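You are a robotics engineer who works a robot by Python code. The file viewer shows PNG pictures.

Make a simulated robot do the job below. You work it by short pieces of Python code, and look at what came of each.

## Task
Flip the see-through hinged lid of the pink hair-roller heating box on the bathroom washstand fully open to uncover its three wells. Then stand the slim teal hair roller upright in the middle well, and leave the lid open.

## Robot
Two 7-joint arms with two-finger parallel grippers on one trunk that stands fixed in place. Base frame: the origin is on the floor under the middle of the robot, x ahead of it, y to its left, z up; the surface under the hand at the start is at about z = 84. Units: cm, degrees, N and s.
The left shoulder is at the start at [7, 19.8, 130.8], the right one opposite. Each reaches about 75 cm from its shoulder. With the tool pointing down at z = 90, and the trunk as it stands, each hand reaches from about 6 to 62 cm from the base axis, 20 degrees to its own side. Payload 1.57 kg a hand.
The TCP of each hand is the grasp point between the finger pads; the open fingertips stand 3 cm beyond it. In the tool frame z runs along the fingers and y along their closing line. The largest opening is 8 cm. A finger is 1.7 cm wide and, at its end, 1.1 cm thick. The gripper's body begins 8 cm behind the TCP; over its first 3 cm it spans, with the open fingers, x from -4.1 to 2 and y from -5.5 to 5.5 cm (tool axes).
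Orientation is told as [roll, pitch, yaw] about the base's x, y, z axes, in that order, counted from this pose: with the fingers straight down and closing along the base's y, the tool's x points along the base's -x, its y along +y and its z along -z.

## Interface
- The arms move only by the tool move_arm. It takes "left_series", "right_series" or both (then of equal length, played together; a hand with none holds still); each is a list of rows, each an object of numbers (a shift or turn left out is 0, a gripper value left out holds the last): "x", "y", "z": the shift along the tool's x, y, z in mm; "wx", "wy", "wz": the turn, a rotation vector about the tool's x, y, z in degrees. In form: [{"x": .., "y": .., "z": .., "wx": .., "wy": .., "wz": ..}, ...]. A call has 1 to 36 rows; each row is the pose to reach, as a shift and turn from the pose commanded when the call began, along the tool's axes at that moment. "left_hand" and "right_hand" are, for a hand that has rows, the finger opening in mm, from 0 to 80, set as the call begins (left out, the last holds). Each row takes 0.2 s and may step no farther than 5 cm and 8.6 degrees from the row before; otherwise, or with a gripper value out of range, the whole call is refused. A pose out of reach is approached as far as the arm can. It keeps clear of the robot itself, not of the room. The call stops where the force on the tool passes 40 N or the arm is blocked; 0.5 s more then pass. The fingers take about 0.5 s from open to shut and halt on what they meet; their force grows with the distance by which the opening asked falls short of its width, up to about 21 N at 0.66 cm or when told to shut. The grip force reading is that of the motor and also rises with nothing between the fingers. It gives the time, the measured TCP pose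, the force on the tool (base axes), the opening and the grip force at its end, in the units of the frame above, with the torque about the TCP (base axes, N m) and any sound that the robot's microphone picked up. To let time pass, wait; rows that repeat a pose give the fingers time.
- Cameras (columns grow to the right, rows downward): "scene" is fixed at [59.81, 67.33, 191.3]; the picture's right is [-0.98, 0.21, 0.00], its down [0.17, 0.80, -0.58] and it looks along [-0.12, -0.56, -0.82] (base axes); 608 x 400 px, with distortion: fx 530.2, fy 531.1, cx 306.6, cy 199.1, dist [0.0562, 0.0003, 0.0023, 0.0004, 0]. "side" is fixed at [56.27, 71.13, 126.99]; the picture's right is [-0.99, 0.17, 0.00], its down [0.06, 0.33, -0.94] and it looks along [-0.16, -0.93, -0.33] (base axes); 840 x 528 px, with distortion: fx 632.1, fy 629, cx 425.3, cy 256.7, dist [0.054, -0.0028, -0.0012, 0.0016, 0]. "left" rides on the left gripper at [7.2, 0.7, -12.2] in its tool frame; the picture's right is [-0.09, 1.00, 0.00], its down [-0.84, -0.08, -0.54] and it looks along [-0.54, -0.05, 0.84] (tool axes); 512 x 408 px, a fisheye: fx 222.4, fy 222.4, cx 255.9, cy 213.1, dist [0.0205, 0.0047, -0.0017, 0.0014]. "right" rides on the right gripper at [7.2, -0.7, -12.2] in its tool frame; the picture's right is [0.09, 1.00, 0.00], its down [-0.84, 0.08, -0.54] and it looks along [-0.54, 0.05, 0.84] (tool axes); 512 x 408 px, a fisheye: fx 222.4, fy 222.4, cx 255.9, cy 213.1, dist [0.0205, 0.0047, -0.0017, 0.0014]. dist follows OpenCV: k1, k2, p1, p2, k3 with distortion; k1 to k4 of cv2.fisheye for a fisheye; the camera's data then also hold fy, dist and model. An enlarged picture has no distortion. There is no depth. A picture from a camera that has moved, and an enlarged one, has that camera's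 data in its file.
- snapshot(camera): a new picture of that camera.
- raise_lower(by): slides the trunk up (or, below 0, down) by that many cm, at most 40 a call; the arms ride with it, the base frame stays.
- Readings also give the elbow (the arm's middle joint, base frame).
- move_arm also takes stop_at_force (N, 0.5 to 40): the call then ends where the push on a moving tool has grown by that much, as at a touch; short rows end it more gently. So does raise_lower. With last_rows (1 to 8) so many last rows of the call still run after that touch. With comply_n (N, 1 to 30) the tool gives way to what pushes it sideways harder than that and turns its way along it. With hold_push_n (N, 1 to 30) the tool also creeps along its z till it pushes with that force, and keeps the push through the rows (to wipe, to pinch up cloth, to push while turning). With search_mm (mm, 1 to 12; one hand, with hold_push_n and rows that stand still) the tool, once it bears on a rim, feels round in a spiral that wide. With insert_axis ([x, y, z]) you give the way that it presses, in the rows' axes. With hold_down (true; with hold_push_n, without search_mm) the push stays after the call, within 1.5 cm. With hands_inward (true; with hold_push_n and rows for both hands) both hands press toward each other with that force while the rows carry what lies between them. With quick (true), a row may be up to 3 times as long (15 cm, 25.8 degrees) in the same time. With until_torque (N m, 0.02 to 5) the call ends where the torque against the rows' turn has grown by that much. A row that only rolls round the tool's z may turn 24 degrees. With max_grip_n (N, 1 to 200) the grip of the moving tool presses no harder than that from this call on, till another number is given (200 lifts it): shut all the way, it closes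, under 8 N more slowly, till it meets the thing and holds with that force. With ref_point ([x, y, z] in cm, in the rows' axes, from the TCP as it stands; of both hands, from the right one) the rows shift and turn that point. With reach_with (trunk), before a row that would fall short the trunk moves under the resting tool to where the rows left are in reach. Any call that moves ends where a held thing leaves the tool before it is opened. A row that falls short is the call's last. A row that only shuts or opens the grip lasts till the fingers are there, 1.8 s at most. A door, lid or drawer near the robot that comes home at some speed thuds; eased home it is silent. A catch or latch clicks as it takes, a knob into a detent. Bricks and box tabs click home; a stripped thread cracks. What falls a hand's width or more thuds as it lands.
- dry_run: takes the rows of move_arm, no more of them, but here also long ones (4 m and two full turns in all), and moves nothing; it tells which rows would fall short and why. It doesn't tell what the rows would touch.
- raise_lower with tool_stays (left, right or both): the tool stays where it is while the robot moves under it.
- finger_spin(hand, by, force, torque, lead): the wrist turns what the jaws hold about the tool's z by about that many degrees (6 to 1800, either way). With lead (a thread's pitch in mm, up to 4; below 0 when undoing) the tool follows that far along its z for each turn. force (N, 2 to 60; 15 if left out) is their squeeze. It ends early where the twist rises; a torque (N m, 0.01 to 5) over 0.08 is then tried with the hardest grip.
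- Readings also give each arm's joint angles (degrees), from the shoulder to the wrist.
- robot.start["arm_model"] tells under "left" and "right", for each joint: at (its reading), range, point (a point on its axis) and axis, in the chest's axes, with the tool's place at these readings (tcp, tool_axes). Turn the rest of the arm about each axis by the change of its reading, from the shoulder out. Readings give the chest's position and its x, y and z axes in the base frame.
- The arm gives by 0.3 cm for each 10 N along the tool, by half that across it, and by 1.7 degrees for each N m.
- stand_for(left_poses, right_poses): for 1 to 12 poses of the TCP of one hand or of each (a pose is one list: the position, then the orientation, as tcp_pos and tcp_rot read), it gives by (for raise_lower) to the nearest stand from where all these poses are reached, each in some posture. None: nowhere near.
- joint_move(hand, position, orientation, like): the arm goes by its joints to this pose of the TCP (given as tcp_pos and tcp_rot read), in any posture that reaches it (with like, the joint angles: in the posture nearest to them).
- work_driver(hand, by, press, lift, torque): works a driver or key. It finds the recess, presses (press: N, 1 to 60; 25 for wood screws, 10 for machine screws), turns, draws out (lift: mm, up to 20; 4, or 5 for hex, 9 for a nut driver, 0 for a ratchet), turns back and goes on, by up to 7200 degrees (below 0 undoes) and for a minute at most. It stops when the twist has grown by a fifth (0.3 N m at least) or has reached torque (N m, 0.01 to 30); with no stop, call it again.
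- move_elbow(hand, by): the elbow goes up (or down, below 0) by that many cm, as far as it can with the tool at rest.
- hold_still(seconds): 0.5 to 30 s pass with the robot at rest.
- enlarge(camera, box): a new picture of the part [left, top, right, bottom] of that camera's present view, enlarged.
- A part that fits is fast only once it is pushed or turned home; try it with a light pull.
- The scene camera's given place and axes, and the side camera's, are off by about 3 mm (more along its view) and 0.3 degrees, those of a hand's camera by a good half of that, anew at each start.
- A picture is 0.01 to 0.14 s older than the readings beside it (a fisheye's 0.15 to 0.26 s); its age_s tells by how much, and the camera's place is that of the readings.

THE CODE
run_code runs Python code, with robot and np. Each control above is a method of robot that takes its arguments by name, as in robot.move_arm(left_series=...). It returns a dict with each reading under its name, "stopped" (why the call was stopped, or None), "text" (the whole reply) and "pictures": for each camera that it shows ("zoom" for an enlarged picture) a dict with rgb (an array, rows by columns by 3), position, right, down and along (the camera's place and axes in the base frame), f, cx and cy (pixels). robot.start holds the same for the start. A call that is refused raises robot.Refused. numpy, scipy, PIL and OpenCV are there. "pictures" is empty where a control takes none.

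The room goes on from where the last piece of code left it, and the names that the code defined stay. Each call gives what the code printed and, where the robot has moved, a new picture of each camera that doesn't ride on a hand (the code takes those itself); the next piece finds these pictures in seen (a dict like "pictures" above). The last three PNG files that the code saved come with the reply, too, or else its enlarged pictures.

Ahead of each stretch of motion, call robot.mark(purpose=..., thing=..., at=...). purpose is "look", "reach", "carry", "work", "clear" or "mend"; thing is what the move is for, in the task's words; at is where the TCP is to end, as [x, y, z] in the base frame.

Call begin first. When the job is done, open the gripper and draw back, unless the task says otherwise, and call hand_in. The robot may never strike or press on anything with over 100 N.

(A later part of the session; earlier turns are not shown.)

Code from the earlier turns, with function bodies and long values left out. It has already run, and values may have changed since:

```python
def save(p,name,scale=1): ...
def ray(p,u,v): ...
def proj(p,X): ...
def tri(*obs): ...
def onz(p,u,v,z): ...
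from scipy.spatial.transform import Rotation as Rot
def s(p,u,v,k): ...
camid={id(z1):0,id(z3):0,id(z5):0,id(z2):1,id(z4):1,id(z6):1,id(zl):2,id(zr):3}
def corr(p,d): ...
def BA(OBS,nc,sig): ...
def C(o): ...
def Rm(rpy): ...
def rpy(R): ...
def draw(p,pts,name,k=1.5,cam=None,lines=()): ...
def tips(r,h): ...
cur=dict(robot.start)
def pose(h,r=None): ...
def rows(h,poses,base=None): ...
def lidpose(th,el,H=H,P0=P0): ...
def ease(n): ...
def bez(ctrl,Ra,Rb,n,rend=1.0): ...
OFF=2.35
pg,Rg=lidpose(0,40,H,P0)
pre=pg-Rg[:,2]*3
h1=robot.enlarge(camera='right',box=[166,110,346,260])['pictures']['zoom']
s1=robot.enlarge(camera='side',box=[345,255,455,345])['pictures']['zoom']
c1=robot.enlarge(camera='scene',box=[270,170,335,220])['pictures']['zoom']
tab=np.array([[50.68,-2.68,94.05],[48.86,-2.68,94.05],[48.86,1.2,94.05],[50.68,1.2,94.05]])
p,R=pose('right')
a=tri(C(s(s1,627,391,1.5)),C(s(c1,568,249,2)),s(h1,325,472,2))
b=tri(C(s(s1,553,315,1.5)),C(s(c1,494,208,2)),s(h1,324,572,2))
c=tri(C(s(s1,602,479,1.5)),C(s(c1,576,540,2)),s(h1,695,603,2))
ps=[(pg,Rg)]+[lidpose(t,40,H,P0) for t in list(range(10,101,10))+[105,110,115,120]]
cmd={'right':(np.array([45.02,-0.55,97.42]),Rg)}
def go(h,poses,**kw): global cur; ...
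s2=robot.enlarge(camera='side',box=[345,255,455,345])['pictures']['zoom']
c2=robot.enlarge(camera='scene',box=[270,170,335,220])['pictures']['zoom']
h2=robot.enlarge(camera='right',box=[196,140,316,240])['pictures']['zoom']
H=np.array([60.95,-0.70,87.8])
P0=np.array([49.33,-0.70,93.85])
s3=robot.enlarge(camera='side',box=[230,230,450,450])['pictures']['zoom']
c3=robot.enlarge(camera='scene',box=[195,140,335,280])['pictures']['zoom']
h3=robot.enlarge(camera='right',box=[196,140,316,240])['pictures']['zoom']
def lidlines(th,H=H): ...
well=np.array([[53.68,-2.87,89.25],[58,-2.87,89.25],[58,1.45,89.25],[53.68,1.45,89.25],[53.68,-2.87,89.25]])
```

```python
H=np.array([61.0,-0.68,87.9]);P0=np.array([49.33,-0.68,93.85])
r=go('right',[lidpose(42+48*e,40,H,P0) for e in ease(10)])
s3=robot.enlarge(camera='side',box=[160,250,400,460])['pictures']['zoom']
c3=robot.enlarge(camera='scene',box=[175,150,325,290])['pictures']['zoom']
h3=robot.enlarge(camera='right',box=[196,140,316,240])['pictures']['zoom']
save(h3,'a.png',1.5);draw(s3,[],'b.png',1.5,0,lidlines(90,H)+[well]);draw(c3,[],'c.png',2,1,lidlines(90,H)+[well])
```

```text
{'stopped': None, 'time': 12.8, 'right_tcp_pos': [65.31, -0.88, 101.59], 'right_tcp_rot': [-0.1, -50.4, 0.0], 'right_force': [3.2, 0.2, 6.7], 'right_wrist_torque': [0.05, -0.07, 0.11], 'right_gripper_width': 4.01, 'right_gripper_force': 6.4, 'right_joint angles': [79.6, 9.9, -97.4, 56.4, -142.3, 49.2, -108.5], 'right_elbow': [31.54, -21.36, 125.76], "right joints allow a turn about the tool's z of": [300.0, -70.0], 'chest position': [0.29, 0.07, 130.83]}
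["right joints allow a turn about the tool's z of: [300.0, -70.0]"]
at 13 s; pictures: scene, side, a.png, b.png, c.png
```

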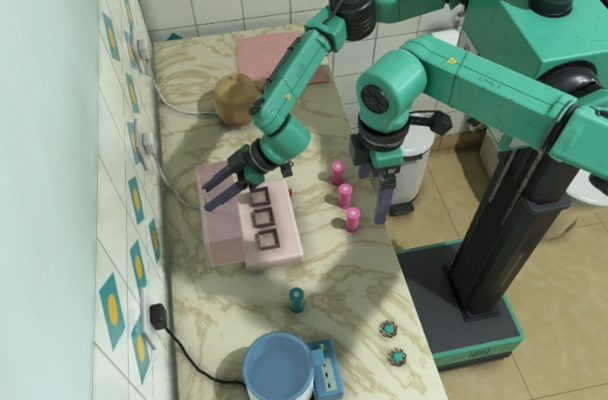

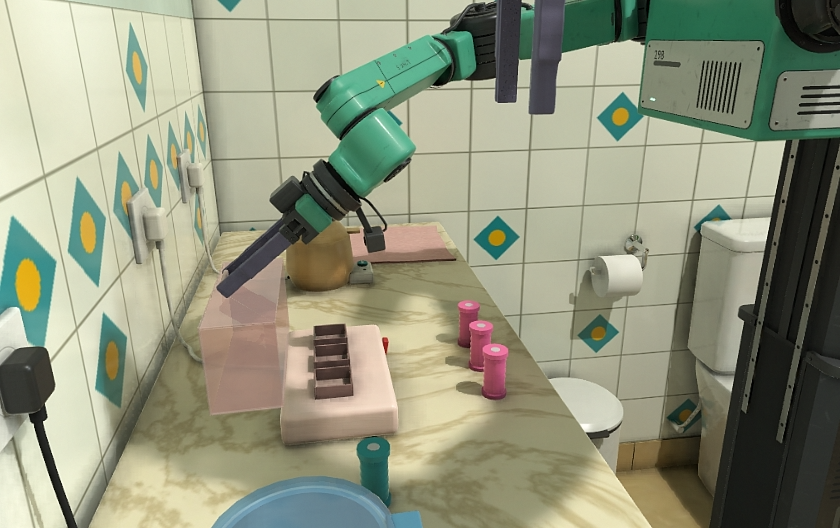

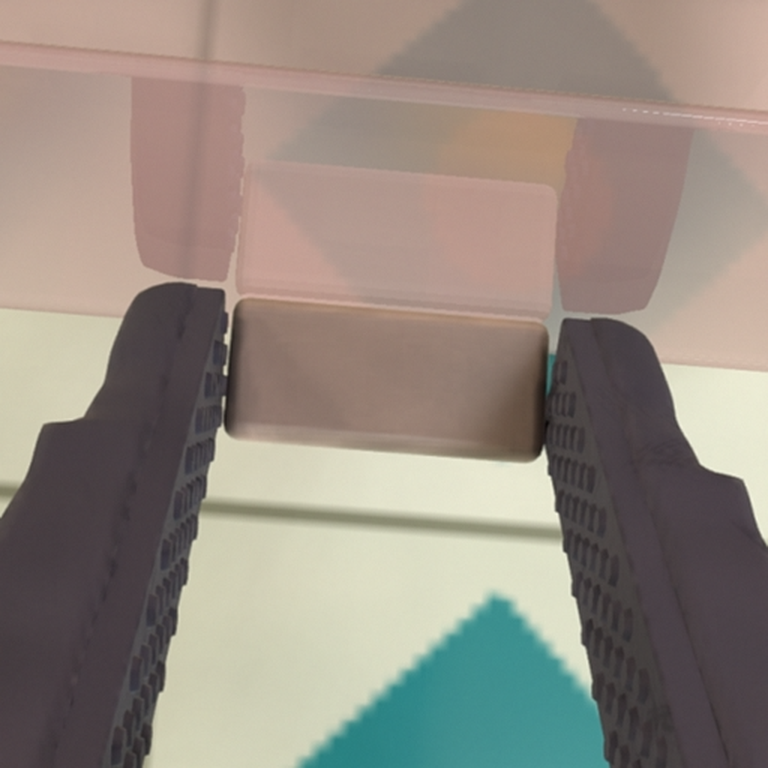

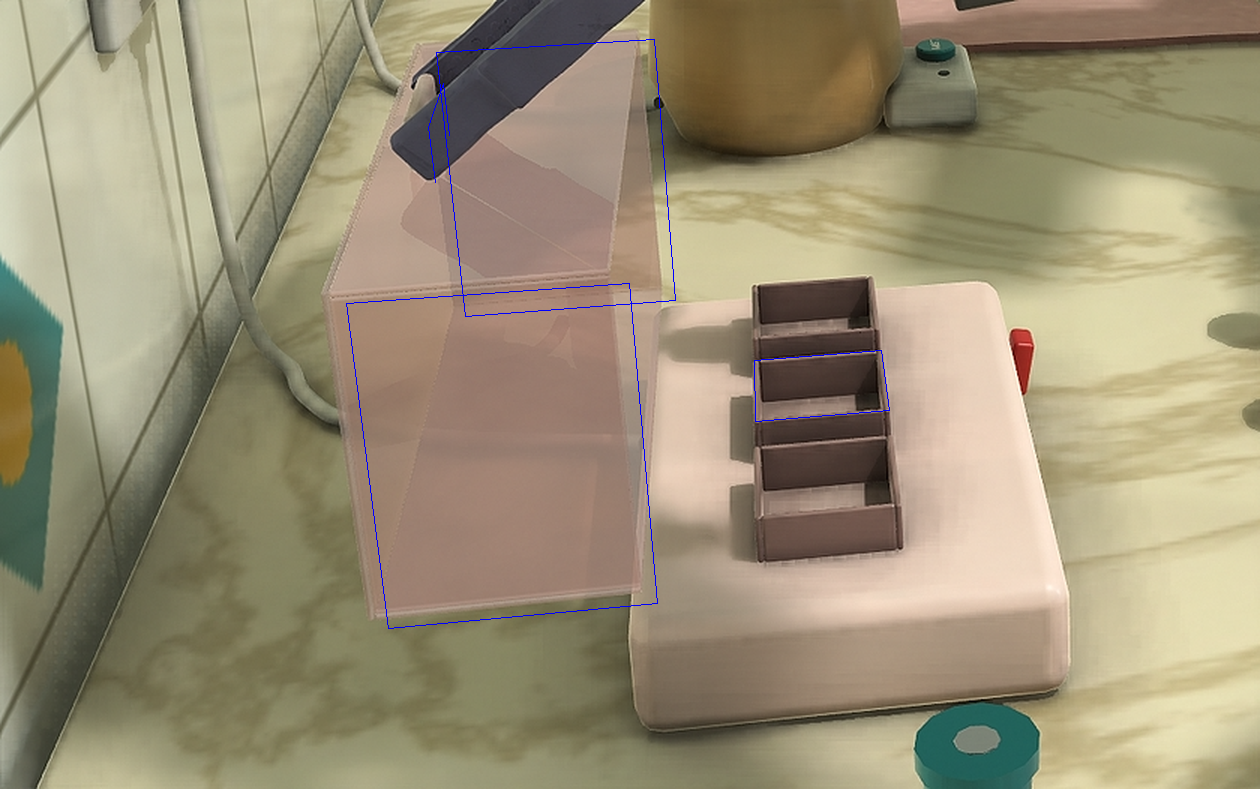

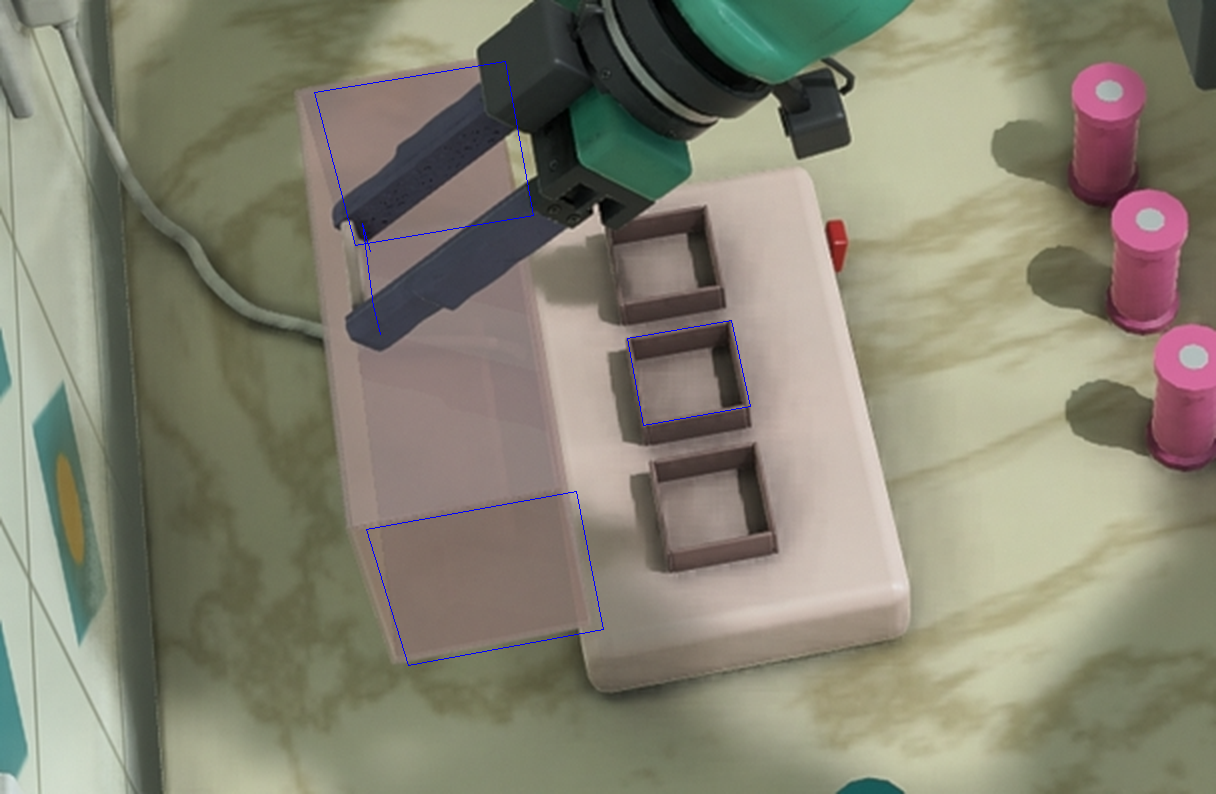

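```python
H2=np.array([61.4,-0.68,87.8]);P1=np.array([67.02,-0.68,99.72])
ps=[lidpose(t,40-3*t/24,H2,P1) for t in np.arange(1.5,24.1,1.5)]
print(robot.dry_run(right_series=rows('right',ps,cmd['right']))['text'])
r=go('right',ps,stop_at_force=3)
def look_lid(th):
    global s3,c3,h3
    s3=robot.enlarge(camera='side',box=[160,250,400,460])['pictures']['zoom'];camid[id(s3)]=0
    c3=robot.enlarge(camera='scene',box=[175,150,325,290])['pictures']['zoom'];camid[id(c3)]=1
    h3=robot.enlarge(camera='right',box=[196,140,316,240])['pictures']['zoom']
    save(h3,'a.png',1.5);draw(s3,[],'b.png',1.5,0,lidlines(th,H2)+[well]);draw(c3,[],'c.png',2,1,lidlines(th,H2)+[well])
p,R=pose('right');P=p+R[:,2]*OFF-[0.1,0,0.3]
th=90+np.degrees(np.arctan2(*(P-H2)[[0,2]])-np.arctan2(*(P1-H2)[[0,2]]));print(th)
look_lid(th)
```

```text
every row is in reach
{'stopped': "stopped in row 5 (right hand): the force on the tool changed by as much as was asked; the commanded pose now lies on the row's line, as far along as the tool got", 'time': 14.3, 'right_tcp_pos': [66.17, -1.01, 100.94], 'right_tcp_rot': [-0.1, -50.6, 0.1], 'right_force': [0.2, -0.8, 1.9], 'right_wrist_torque': [0.02, 0.03, -0.05], 'right_gripper_width': 3.99, 'right_gripper_force': 5.8, 'right_joint angles': [78.8, 8.1, -97.1, 51.9, -141.9, 47.0, -110.2], 'right_elbow': [31.7, -20.91, 125.35], "right joints allow a turn about the tool's z of": [300.0, -70.0], 'chest position': [0.31, 0.16, 130.72]}
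["right joints allow a turn about the tool's z of: [300.0, -70.0]", "stopped in row 5 (right hand): the force on the tool changed by as much as was asked; the commanded pose now lies on the row's line, as far along as the tool got"]
94.50641980831993
at 14 s; pictures: scene, side, a.png, b.png, c.png
```

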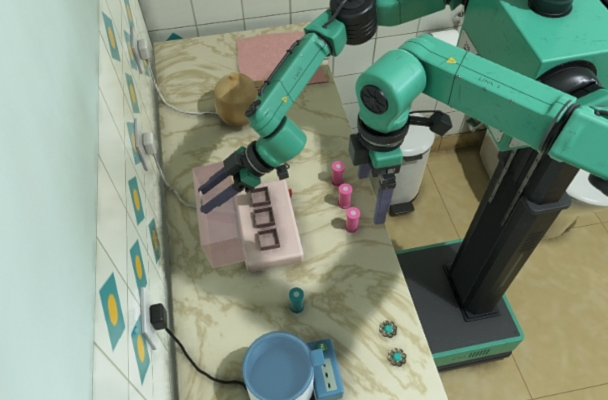

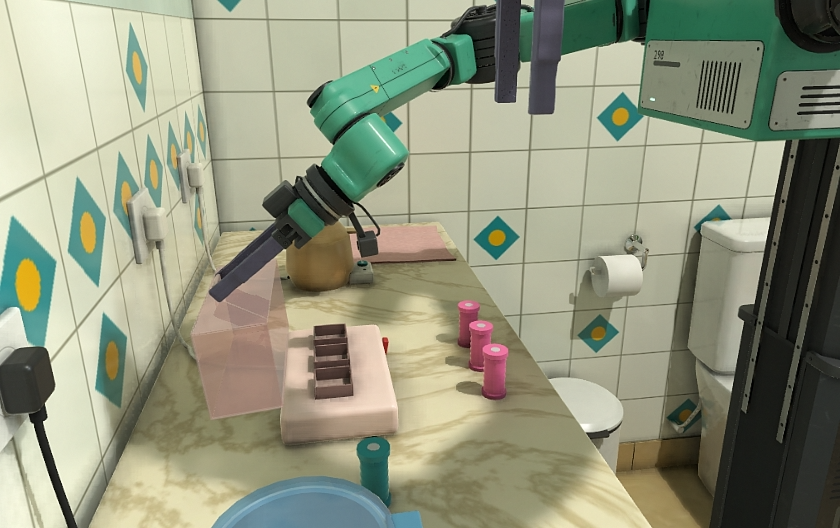

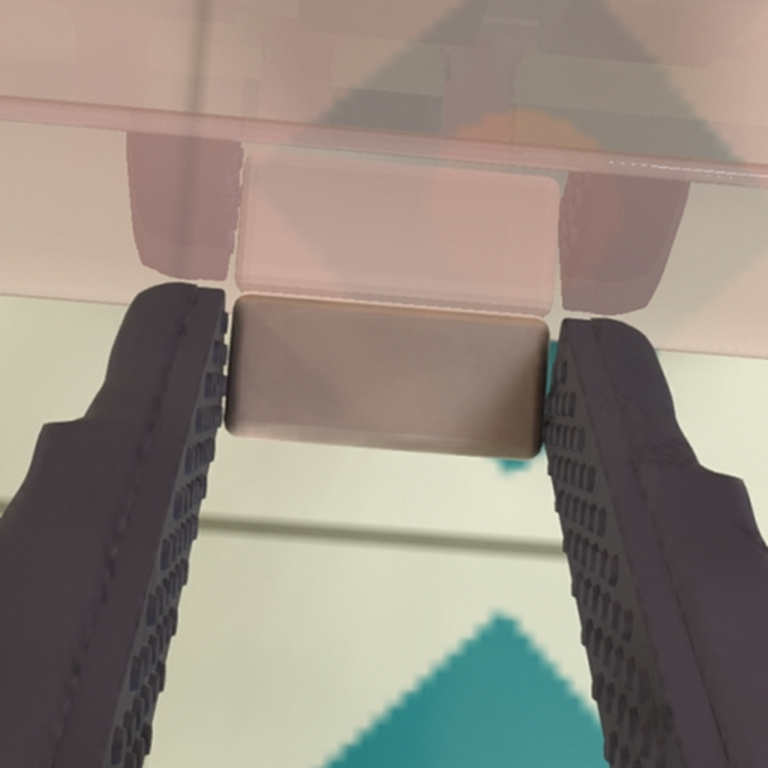

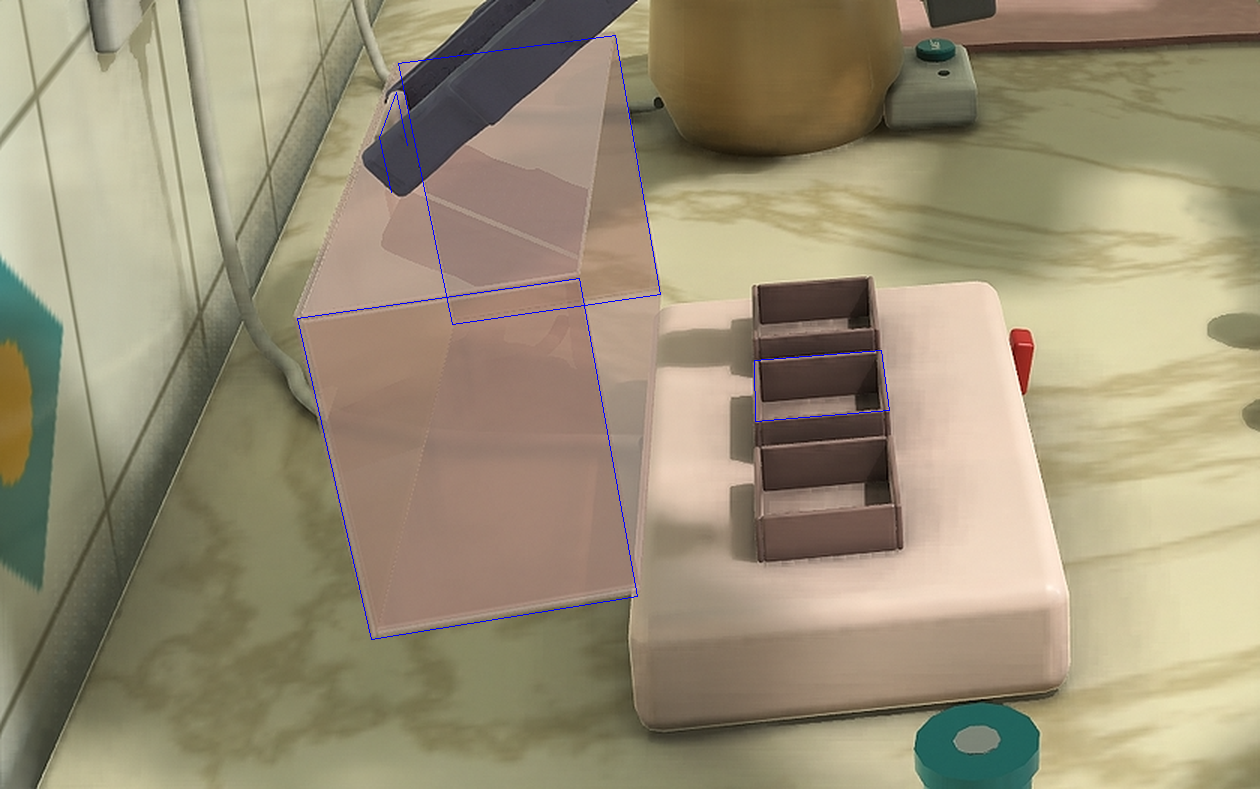

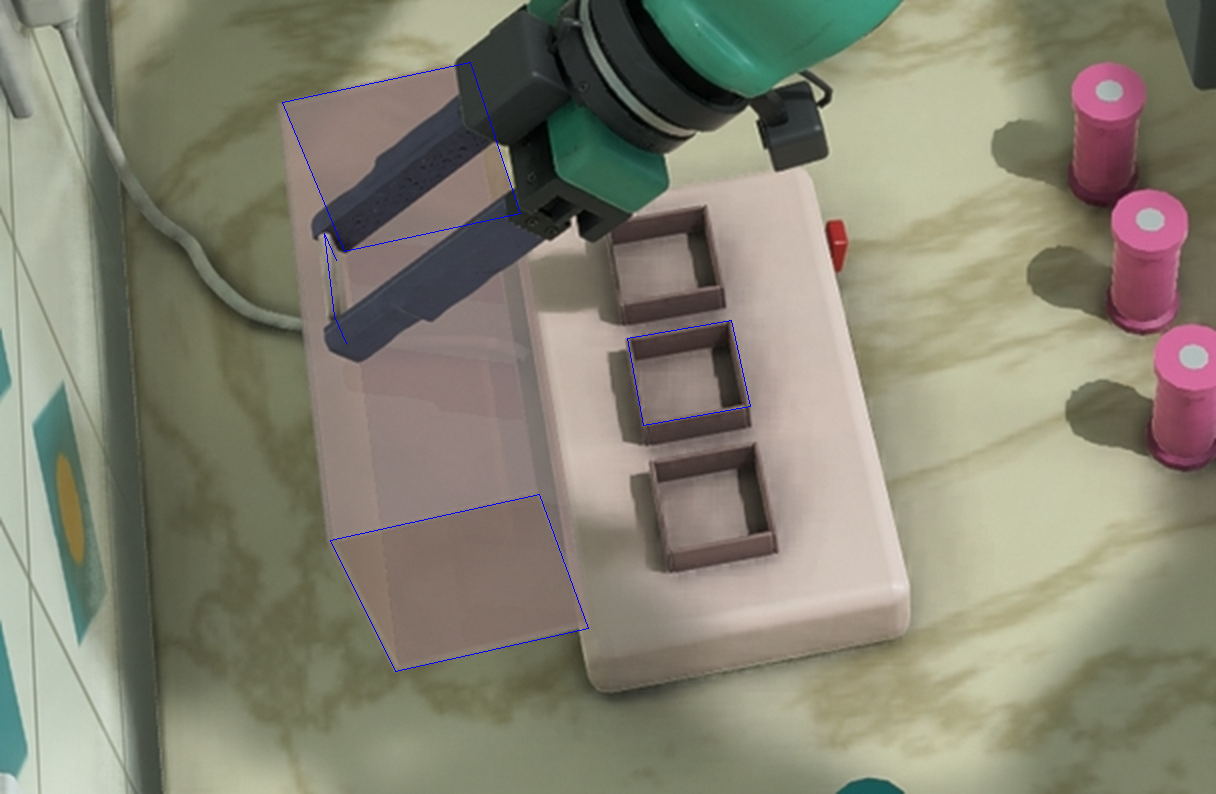

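```python
cmd['right']=lidpose(4.5,40-3*4.5/24,H2,P1)
P1b=P1+[0.02,0,0.03]
ps=[lidpose(t,40-3*t/24,H2,P1b) for t in np.arange(6,25.6,1.5)]
print(robot.dry_run(right_series=rows('right',ps,cmd['right']))['text'])
r=go('right',ps,stop_at_force=4)
p,R=pose('right');P=p+R[:,2]*OFF-[0.1,0,0.3]
th=90+np.degrees(np.arctan2(*(P-H2)[[0,2]])-np.arctan2(*(P1-H2)[[0,2]]));print(th)
look_lid(th)
```

```text
every row is in reach
{'stopped': "stopped in row 2 (right hand): the force on the tool changed by as much as was asked; the commanded pose now lies on the row's line, as far along as the tool got", 'time': 15.2, 'right_tcp_pos': [66.14, -1.01, 100.93], 'right_tcp_rot': [0.0, -51.1, 0.1], 'right_force': [1.2, 1.1, 3.5], 'right_wrist_torque': [0.01, 0.01, 0.02], 'right_gripper_width': 4.01, 'right_gripper_force': 6.5, 'right_joint angles': [78.8, 8.2, -97.5, 52.5, -143.0, 47.0, -108.9], 'right_elbow': [31.98, -20.62, 125.62], "right joints allow a turn about the tool's z of": [290.0, -70.0], 'chest position': [0.3, 0.13, 130.72]}
["right joints allow a turn about the tool's z of: [290.0, -70.0]", "stopped in row 2 (right hand): the force on the tool changed by as much as was asked; the commanded pose now lies on the row's line, as far along as the tool got"]
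94.42865100944267
at 15 s; pictures: scene, side, a.png, b.png, c.png
```

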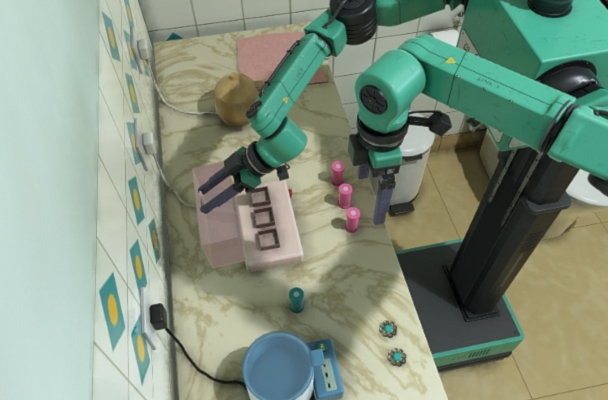

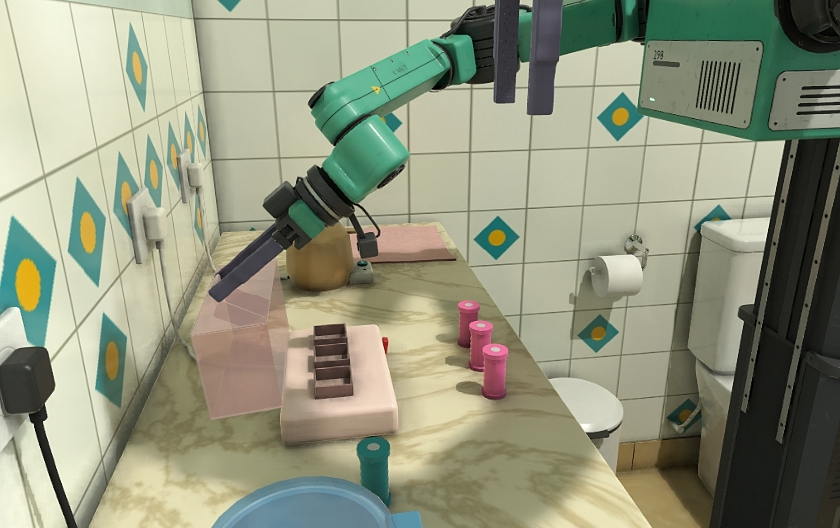

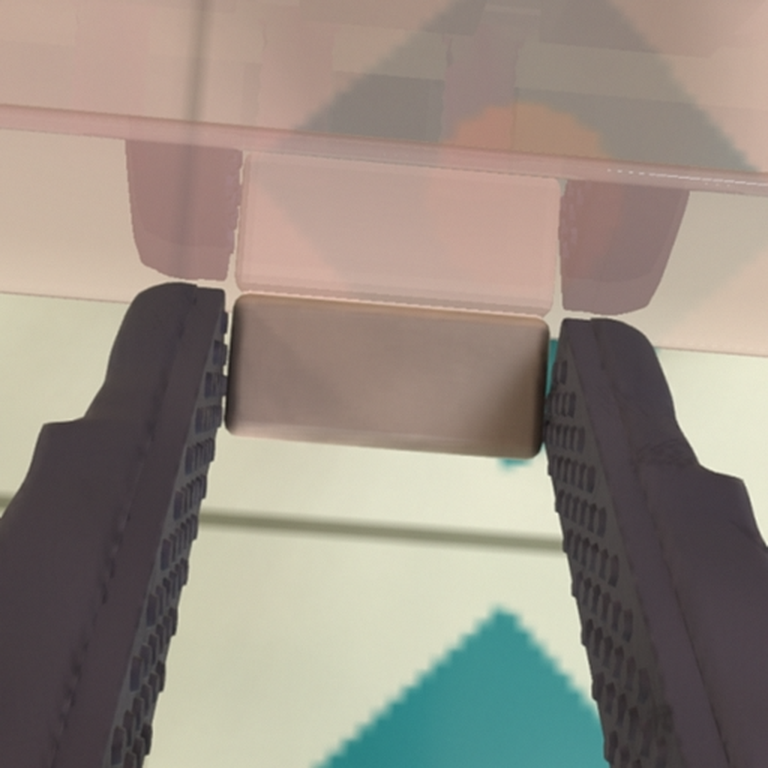

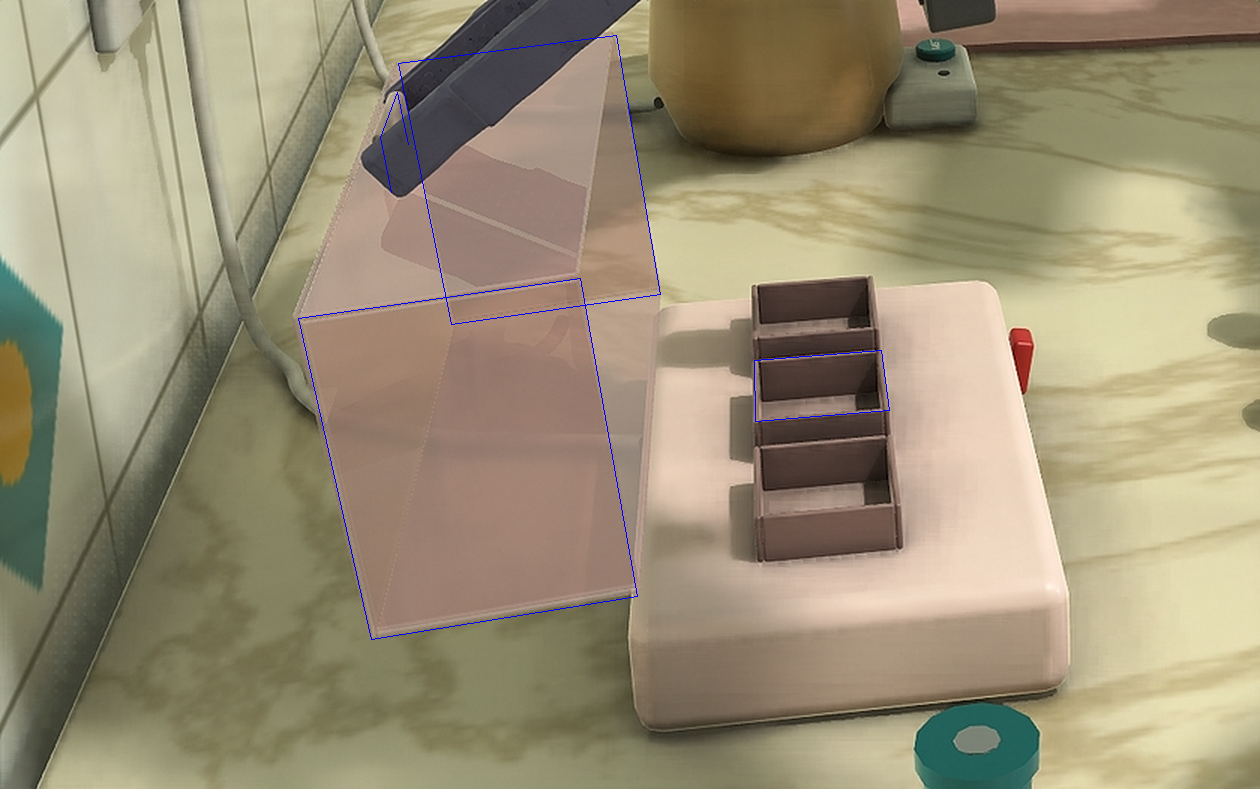

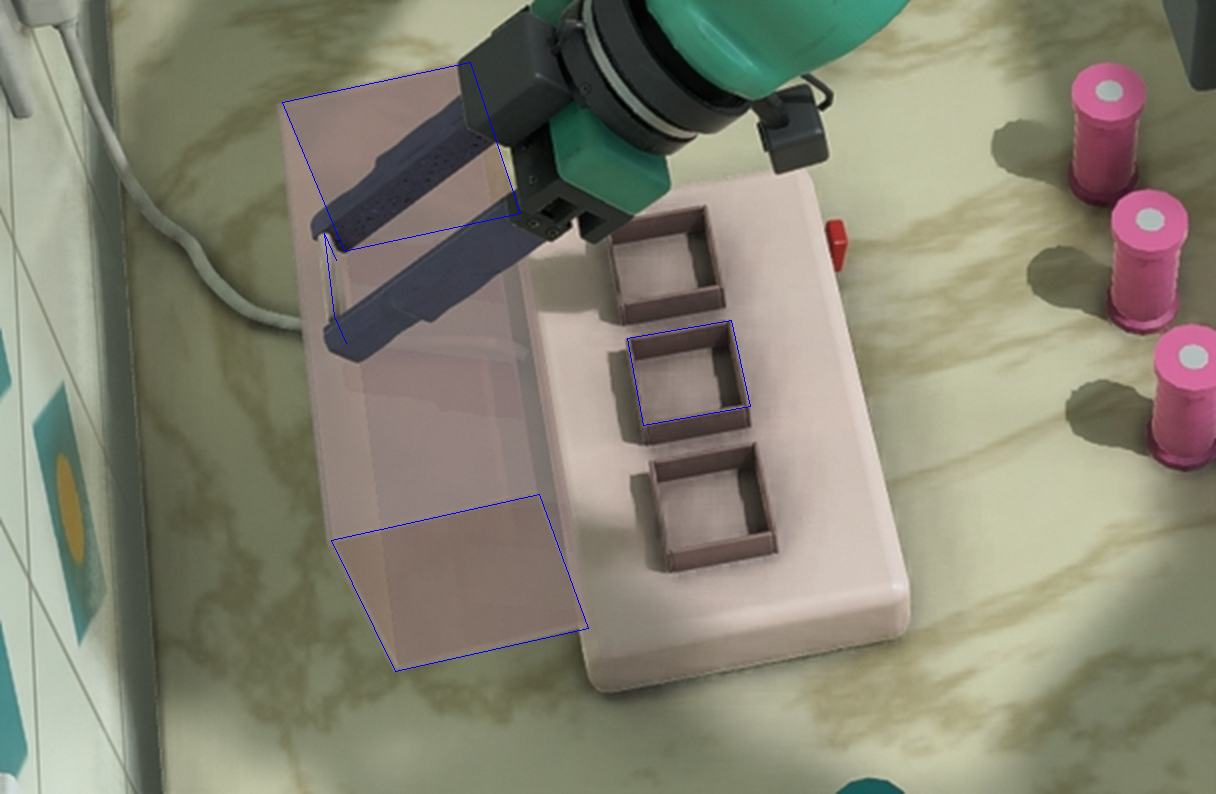

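```python
cmd['right']=(pose('right')[0]+[0,0.25,0],pose('right')[1])
ROL=np.array([52.5,20.28,89.1]);WELL=np.array([55.85,-0.71,89.1+3.6]);GO=1.6
def plan(t,yaw,yaw2):
    Rr=Rm([0,-t,yaw]);Rw=Rm([0,-t,yaw2])
    g=ROL-Rr[:,2]*GO;pre=g-Rr[:,2]*5
    p,R=cmd['right']
    a=bez([p,p+[-6,0,5],pre-Rr[:,2]*9,pre],R,Rr,15)
    w=WELL-Rw[:,2]*GO
    b=bez([g,g+[0,0,12],w+[0,0,9],w+[0,0,2.8]],Rr,Rw,14)
    return a,[(g,Rr)],b,[(w,Rw)]
for t,yaw,yaw2 in((35,40,15),(35,50,20),(40,45,15),(40,50,20),(45,50,20),(45,40,10)):
    a,g,b,w=plan(t,yaw,yaw2)
    print(t,yaw,yaw2,robot.dry_run(right_series=rows('right',a+g+b+w,cmd['right']))['text'])
a,g,b,w=plan(40,48,18)
for p,R in a+g+b+w: print((p+R[:,2]*3).round(1),'cam',(p+R@[7.2,-.7,-12.2]).round(1),'wrist',(p-R[:,2]*21).round(1))
print(cur['left_tcp_pos'])
```

```text
35 40 15 every row is in reach
35 50 20 right hand would fall short: row 16, 17, 18 (row 16: joint 7 at its end (1 is at the shoulder); short by 3.2 cm and 0.0 degrees; another posture of the arm reaches the last pose; with reach_with the robot looks for a place from which the rows are in reach)
40 45 15 every row is in reach
40 50 20 right hand would fall short: row 16, 17 (row 16: joint 7 at its end (1 is at the shoulder); short by 1.6 cm and 0.0 degrees; another posture of the arm reaches the last pose; with reach_with the robot looks for a place from which the rows are in reach)
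45 50 20 right hand would fall short: row 16 (row 16: joint 7 at its end (1 is at the shoulder); short by 0.5 cm and 0.0 degrees; another posture of the arm reaches the last pose; with reach_with the robot looks for a place from which the rows are in reach)
45 40 10 every row is in reach
[68.2 -0.7 99.3] cam [ 51.8  -1.6 103.3] wrist [ 49.5  -0.9 114.4]
[67.3 -0.5 99.8] cam [ 51.   -1.9 103.9] wrist [ 48.7  -1.2 115.1]
[ 65.8   0.  100.4] cam [ 49.7  -2.1 104.7] wrist [ 47.5  -1.5 115.9]
[ 63.9   1.1 100.9] cam [ 48.   -2.  105.3] wrist [ 45.9  -1.4 116.5]
[ 61.7   2.5 101. ] cam [ 46.1  -1.6 105.7] wrist [ 44.2  -1.1 117. ]
[ 59.5   4.3 100.8] cam [ 44.3  -0.9 105.8] wrist [ 42.5  -0.5 117.1]
[ 57.2   6.4 100.3] cam [ 4.260e+01 -1.000e-01  1.056e+02] wrist [ 41.    0.3 116.9]
[55.1  8.6 99.4] cam [ 41.2   1.  105.1] wrist [ 39.8   1.3 116.4]
[53.3 10.8 98.4] cam [ 40.1   2.2 104.4] wrist [ 38.9   2.5 115.7]
[51.8 13.  97.1] cam [ 39.4   3.4 103.4] wrist [ 38.4   3.7 114.7]
[50.8 15.  95.7] cam [ 39.3   4.6 102.2] wrist [ 38.4   4.9 113.5]
[50.5 16.6 94.2] cam [ 39.6   5.6 101. ] wrist [ 38.8   5.9 112.3]
[50.6 17.7 93. ] cam [40.3  6.3 99.9] wrist [ 39.6   6.6 111.2]
[50.8 18.4 92.2] cam [41.   6.6 99.1] wrist [ 40.3   7.  110.5]
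[51.  18.6 91.9] cam [41.2  6.7 98.9] wrist [ 40.6   7.1 110.2]
[53.1 20.9 88. ] cam [43.4  9.1 95. ] wrist [ 42.8   9.5 106.4]
[53.1 20.9 88.4] cam [43.3  9.2 95.5] wrist [ 42.7   9.5 106.8]
[53.2 20.8 89.6] cam [43.1  9.2 96.6] wrist [ 42.5   9.6 108. ]
[53.3 20.3 91.3] cam [42.9  9.1 98.3] wrist [ 42.3   9.5 109.6]
[53.5 19.2 93.2] cam [ 42.6   8.4 100.2] wrist [ 42.    8.9 111.6]
[53.8 17.3 95.1] cam [ 42.4   7.1 102.1] wrist [ 41.9   7.6 113.5]
[54.2 14.9 96.6] cam [ 42.3   5.3 103.6] wrist [ 41.8   5.8 115. ]
[54.7 12.  97.7] cam [ 42.3   3.1 104.7] wrist [ 41.8   3.6 116. ]
[55.2  9.1 98.2] cam [ 42.3   0.9 105.2] wrist [ 41.8   1.4 116.6]
[55.7  6.1 98.3] cam [ 42.3  -1.4 105.3] wrist [ 41.9  -0.8 116.7]
[56.1  3.5 97.9] cam [ 42.4  -3.3 104.9] wrist [ 42.   -2.7 116.3]
[56.4  1.4 97.1] cam [ 42.4  -4.9 104.1] wrist [ 42.1  -4.3 115.4]
[56.6  0.1 95.9] cam [ 42.5  -5.7 102.9] wrist [ 42.1  -5.1 114.3]
[56.7 -0.4 94.8] cam [ 42.4  -5.9 101.8] wrist [ 42.1  -5.3 113.2]
[56.7 -0.4 94.4] cam [ 42.4  -5.8 101.4] wrist [ 42.   -5.2 112.8]
[56.7 -0.4 91.6] cam [42.4 -5.8 98.6] wrist [ 42.   -5.2 110. ]
[39.76, 20.64, 124.56]
at 15 s; pictures: scene, side
```

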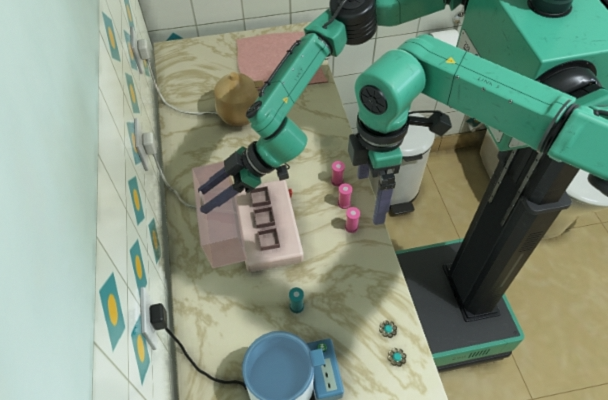

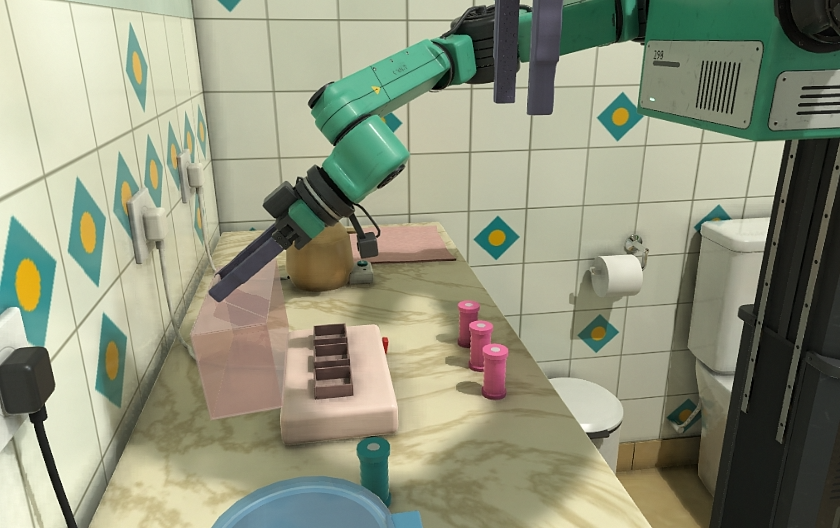

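```python
Rr=Rm([0,-42,41]);Rw=Rm([0,-42,12])
g=ROL-Rr[:,2]*GO;pre=g-Rr[:,2]*4.5;w=WELL-Rw[:,2]*GO
p,R=cmd['right']
a=bez([p,p+[-3.5,0,5],p+[-10,0,5],pre-Rr[:,2]*7,pre],R,Rr,15)
b=bez([g,g+[0,0,9.5],w+[0,0,6],w+[0,0,2.6]],Rr,Rw,14)
print([(q+S[:,2]*3).round(1).tolist() for q,S in a]);print([(q+S[:,2]*GO-[0,0,5.1]).round(1).tolist() for q,S in b])
t=robot.dry_run(right_series=rows('right',a+[(g,Rr)]+b+[(w,Rw)],cmd['right']))['text'];print(t)
assert t.startswith('every')
robot.mark(purpose='clear',thing='see-through hinged lid of the pink hair-roller heating box',at=[float(v) for v in p])
r=go('right',[(p,R)],right_hand=58)
robot.mark(purpose='reach',thing='slim teal hair roller',at=[float(v) for v in g])
r=go('right',a)
h4=robot.enlarge(camera='right',box=[166,110,346,260])['pictures']['zoom']
s4=robot.enlarge(camera='side',box=[310,370,470,500])['pictures']['zoom'];camid[id(s4)]=0
c4=robot.enlarge(camera='scene',box=[262,255,342,320])['pictures']['zoom'];camid[id(c4)]=1
def circ(c,r): return np.array([c+r*np.array([np.cos(t),np.sin(t),0]) for t in np.linspace(0,2*np.pi,25)])
def tipsc():
    p,R=cmd['right'];w=cur['right_gripper_width']/2
    return np.array([p+R@[x,y,3.1] for x in(-.85,.85) for y in(-w,w)])
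cc=[circ(np.array([52.5,20.28,89.85]),1.57)]
draw(h4,tips(cur,'right'),'a.png',2,None,cc);draw(s4,tipsc(),'b.png',1.5,0,cc);draw(c4,tipsc(),'c.png',2,1,cc);print(pre)
```

```text
[[68.2, -0.7, 99.4], [67.5, -0.7, 100.2], [66.0, -0.4, 101.2], [64.0, 0.2, 102.0], [61.5, 1.5, 102.1], [59.1, 3.4, 101.6], [56.8, 5.5, 100.7], [54.8, 7.9, 99.6], [53.1, 10.4, 98.2], [51.8, 12.7, 96.8], [50.8, 14.9, 95.3], [50.4, 16.7, 93.8], [50.5, 18.0, 92.6], [50.8, 18.7, 91.7], [50.9, 18.9, 91.4]]
[[52.5, 20.3, 84.4], [52.5, 20.1, 85.4], [52.7, 19.5, 86.9], [52.9, 18.2, 88.5], [53.2, 16.3, 89.9], [53.6, 13.9, 90.9], [54.0, 11.3, 91.7], [54.4, 8.6, 92.1], [54.8, 6.0, 92.2], [55.2, 3.7, 92.1], [55.5, 1.6, 91.8], [55.7, 0.1, 91.3], [55.8, -0.6, 90.6], [55.9, -0.7, 90.2]]
every row is in reach
{'stopped': None, 'time': 16.0, 'right_tcp_pos': [66.04, -0.86, 101.0], 'right_tcp_rot': [0.0, -51.2, 0.1], 'right_force': [-0.3, 0.1, 4.1], 'right_mean force': [0.52, -0.73, 4.47], 'right_wrist_torque': [-0.03, -0.11, -0.01], 'right_gripper_width': 5.77, 'right_gripper_force': 0.1, 'right_joint angles': [78.7, 8.2, -97.6, 52.7, -143.3, 47.1, -108.6], 'right_elbow': [31.98, -20.62, 125.62], "right joints allow a turn about the tool's z of": [290.0, -70.0], 'chest position': [0.26, 0.18, 130.72]}
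["right joints allow a turn about the tool's z of: [290.0, -70.0]"]
{'stopped': None, 'time': 19.5, 'right_tcp_pos': [49.39, 17.42, 93.55], 'right_tcp_rot': [0.0, -41.9, 41.0], 'right_force': [-0.2, 0.1, 0.1], 'right_wrist_torque': [0.02, -0.05, 0.0], 'right_gripper_width': 5.77, 'right_gripper_force': 0.2, 'right_joint angles': [72.8, -2.6, -105.8, 60.1, -129.7, 33.7, -133.5], 'right_elbow': [30.49, -15.75, 123.18], "right joints allow a turn about the tool's z of": [350.0, -60.0], 'chest position': [0.34, 0.21, 130.72]}
["right joints allow a turn about the tool's z of: [350.0, -60.0]"]
[49.4195044  17.60216603 93.63318344]
at 19 s; pictures: scene, side, a.png, b.png, c.png
```

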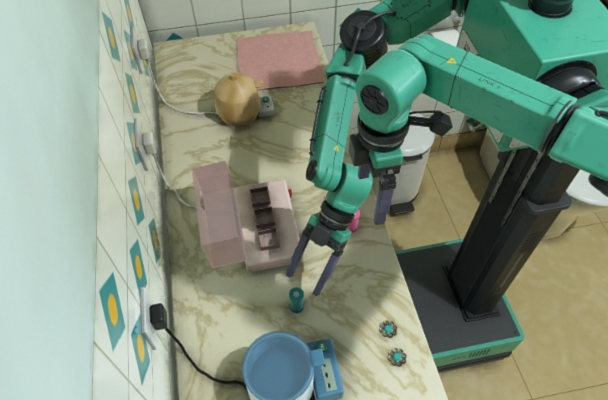

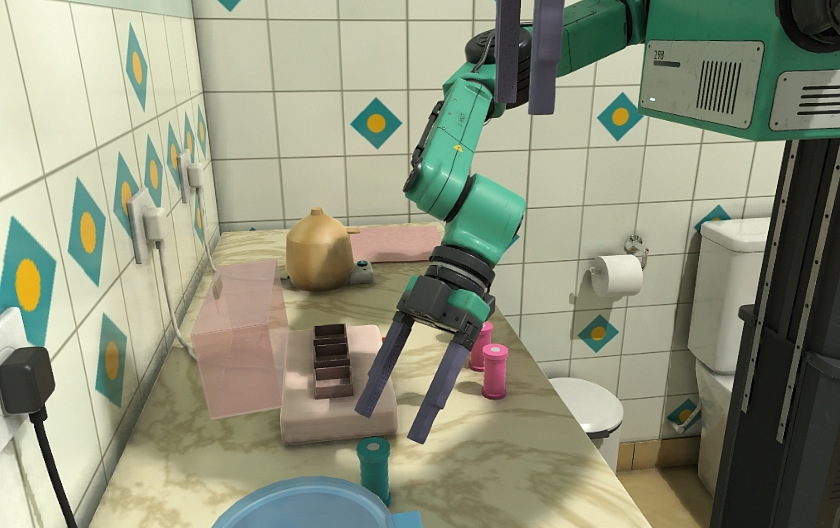

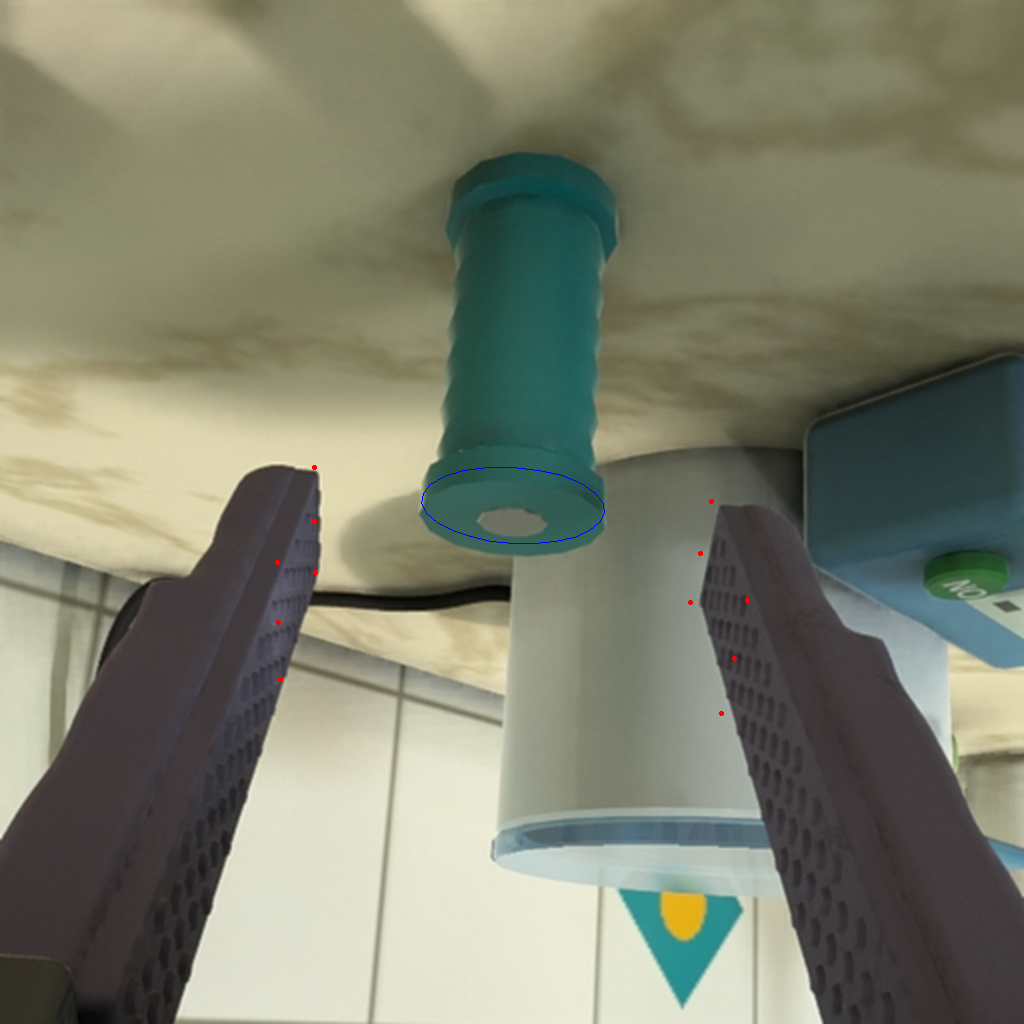

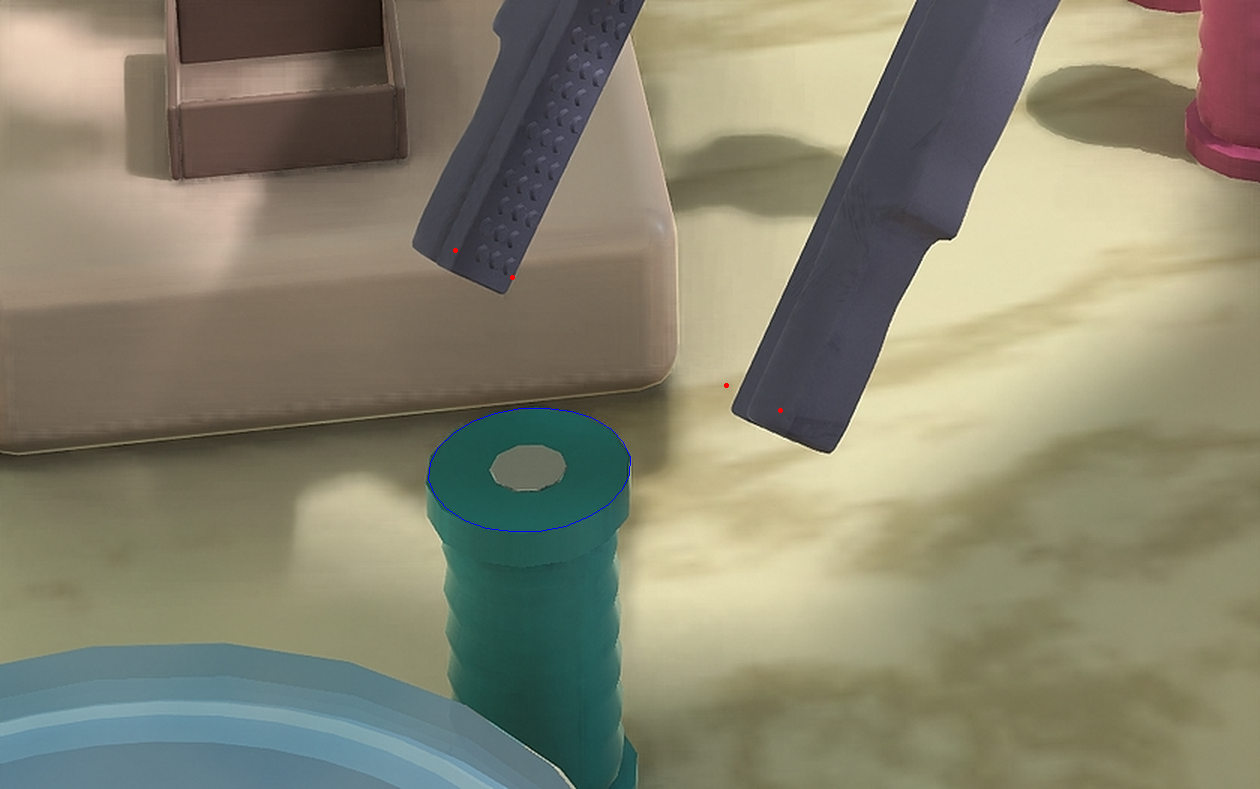

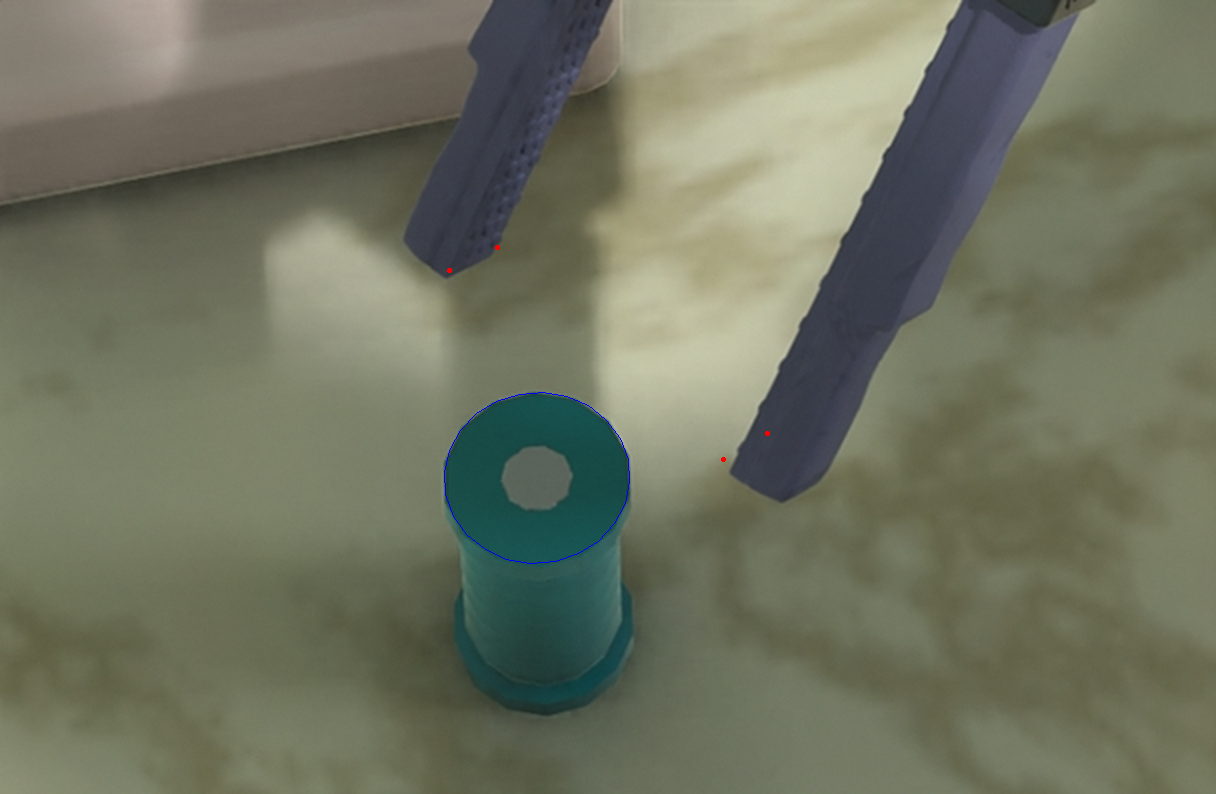

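```python
f1=tri(C(s(s4,452,272,1.5)),C(s(c4,447,278,2)));f2=tri(C(s(s4,731,412,1.5)),C(s(c4,729,472,2)))
T=tipsc();off=((f1[0]-T[0])+(f2[0]-T[1]))/2;print(f1,f2,off)
assert np.linalg.norm(off)<0.6
cmd['right']=(cmd['right'][0]+off,Rr)
r=go('right',bez([cmd['right'][0],g],Rr,Rr,5),right_hand=48)
r=go('right',[(g,Rr)],right_hand=0,max_grip_n=10)
h4=robot.enlarge(camera='right',box=[166,110,346,260])['pictures']['zoom']
s4=robot.enlarge(camera='side',box=[310,400,450,520])['pictures']['zoom'];camid[id(s4)]=0
c4=robot.enlarge(camera='scene',box=[262,255,342,320])['pictures']['zoom'];camid[id(c4)]=1
cc=[circ(np.array([52.5,20.28,z]),1.57) for z in(89.85,84)]
save(h4,'a.png',2);draw(s4,tipsc(),'b.png',1.5,0,cc);draw(c4,tipsc(),'c.png',2,1,cc);print(g)
```

```text
(array([53.41, 17.1 , 91.45]), [0.01, 0.01]) (array([49.49, 21.59, 91.44]), [0.02, 0.02]) [-0.0117319  -0.03244731 -0.45319549]
{'stopped': None, 'time': 21.4, 'right_tcp_pos': [51.78, 19.44, 90.51], 'right_tcp_rot': [-0.1, -42.0, 41.2], 'right_force': [0.0, -0.3, -0.1], 'right_wrist_torque': [-0.02, -0.01, -0.01], 'right_gripper_width': 4.87, 'right_gripper_force': 0.0, 'right_joint angles': [65.1, -12.6, -104.2, 36.3, -118.8, 25.7, -152.2], 'right_elbow': [28.23, -11.98, 120.11], "right joints allow a turn about the tool's z of": [280.0, -20.0], 'chest position': [0.29, 0.19, 130.8]}
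["right joints allow a turn about the tool's z of: [280.0, -20.0]"]
{'stopped': None, 'time': 23.0, 'right_tcp_pos': [51.87, 19.35, 90.66], 'right_tcp_rot': [0.2, -42.1, 40.9], 'right_force': [0.2, 0.6, 0.6], 'right_mean force': [0.08, 0.21, 0.06], 'right_wrist_torque': [-0.01, -0.02, 0.01], 'right_gripper_width': 3.05, 'right_gripper_force': 10.2, 'right_joint angles': [65.0, -12.8, -103.9, 35.8, -118.0, 25.6, -153.1], 'right_elbow': [28.23, -11.98, 120.11], "right joints allow a turn about the tool's z of": [280.0, -20.0], 'chest position': [0.27, 0.18, 130.8]}
["right joints allow a turn about the tool's z of: [280.0, -20.0]"]
[51.69200115 19.57761732 90.28903172]
at 23 s; pictures: scene, side, a.png, b.png, c.png
```

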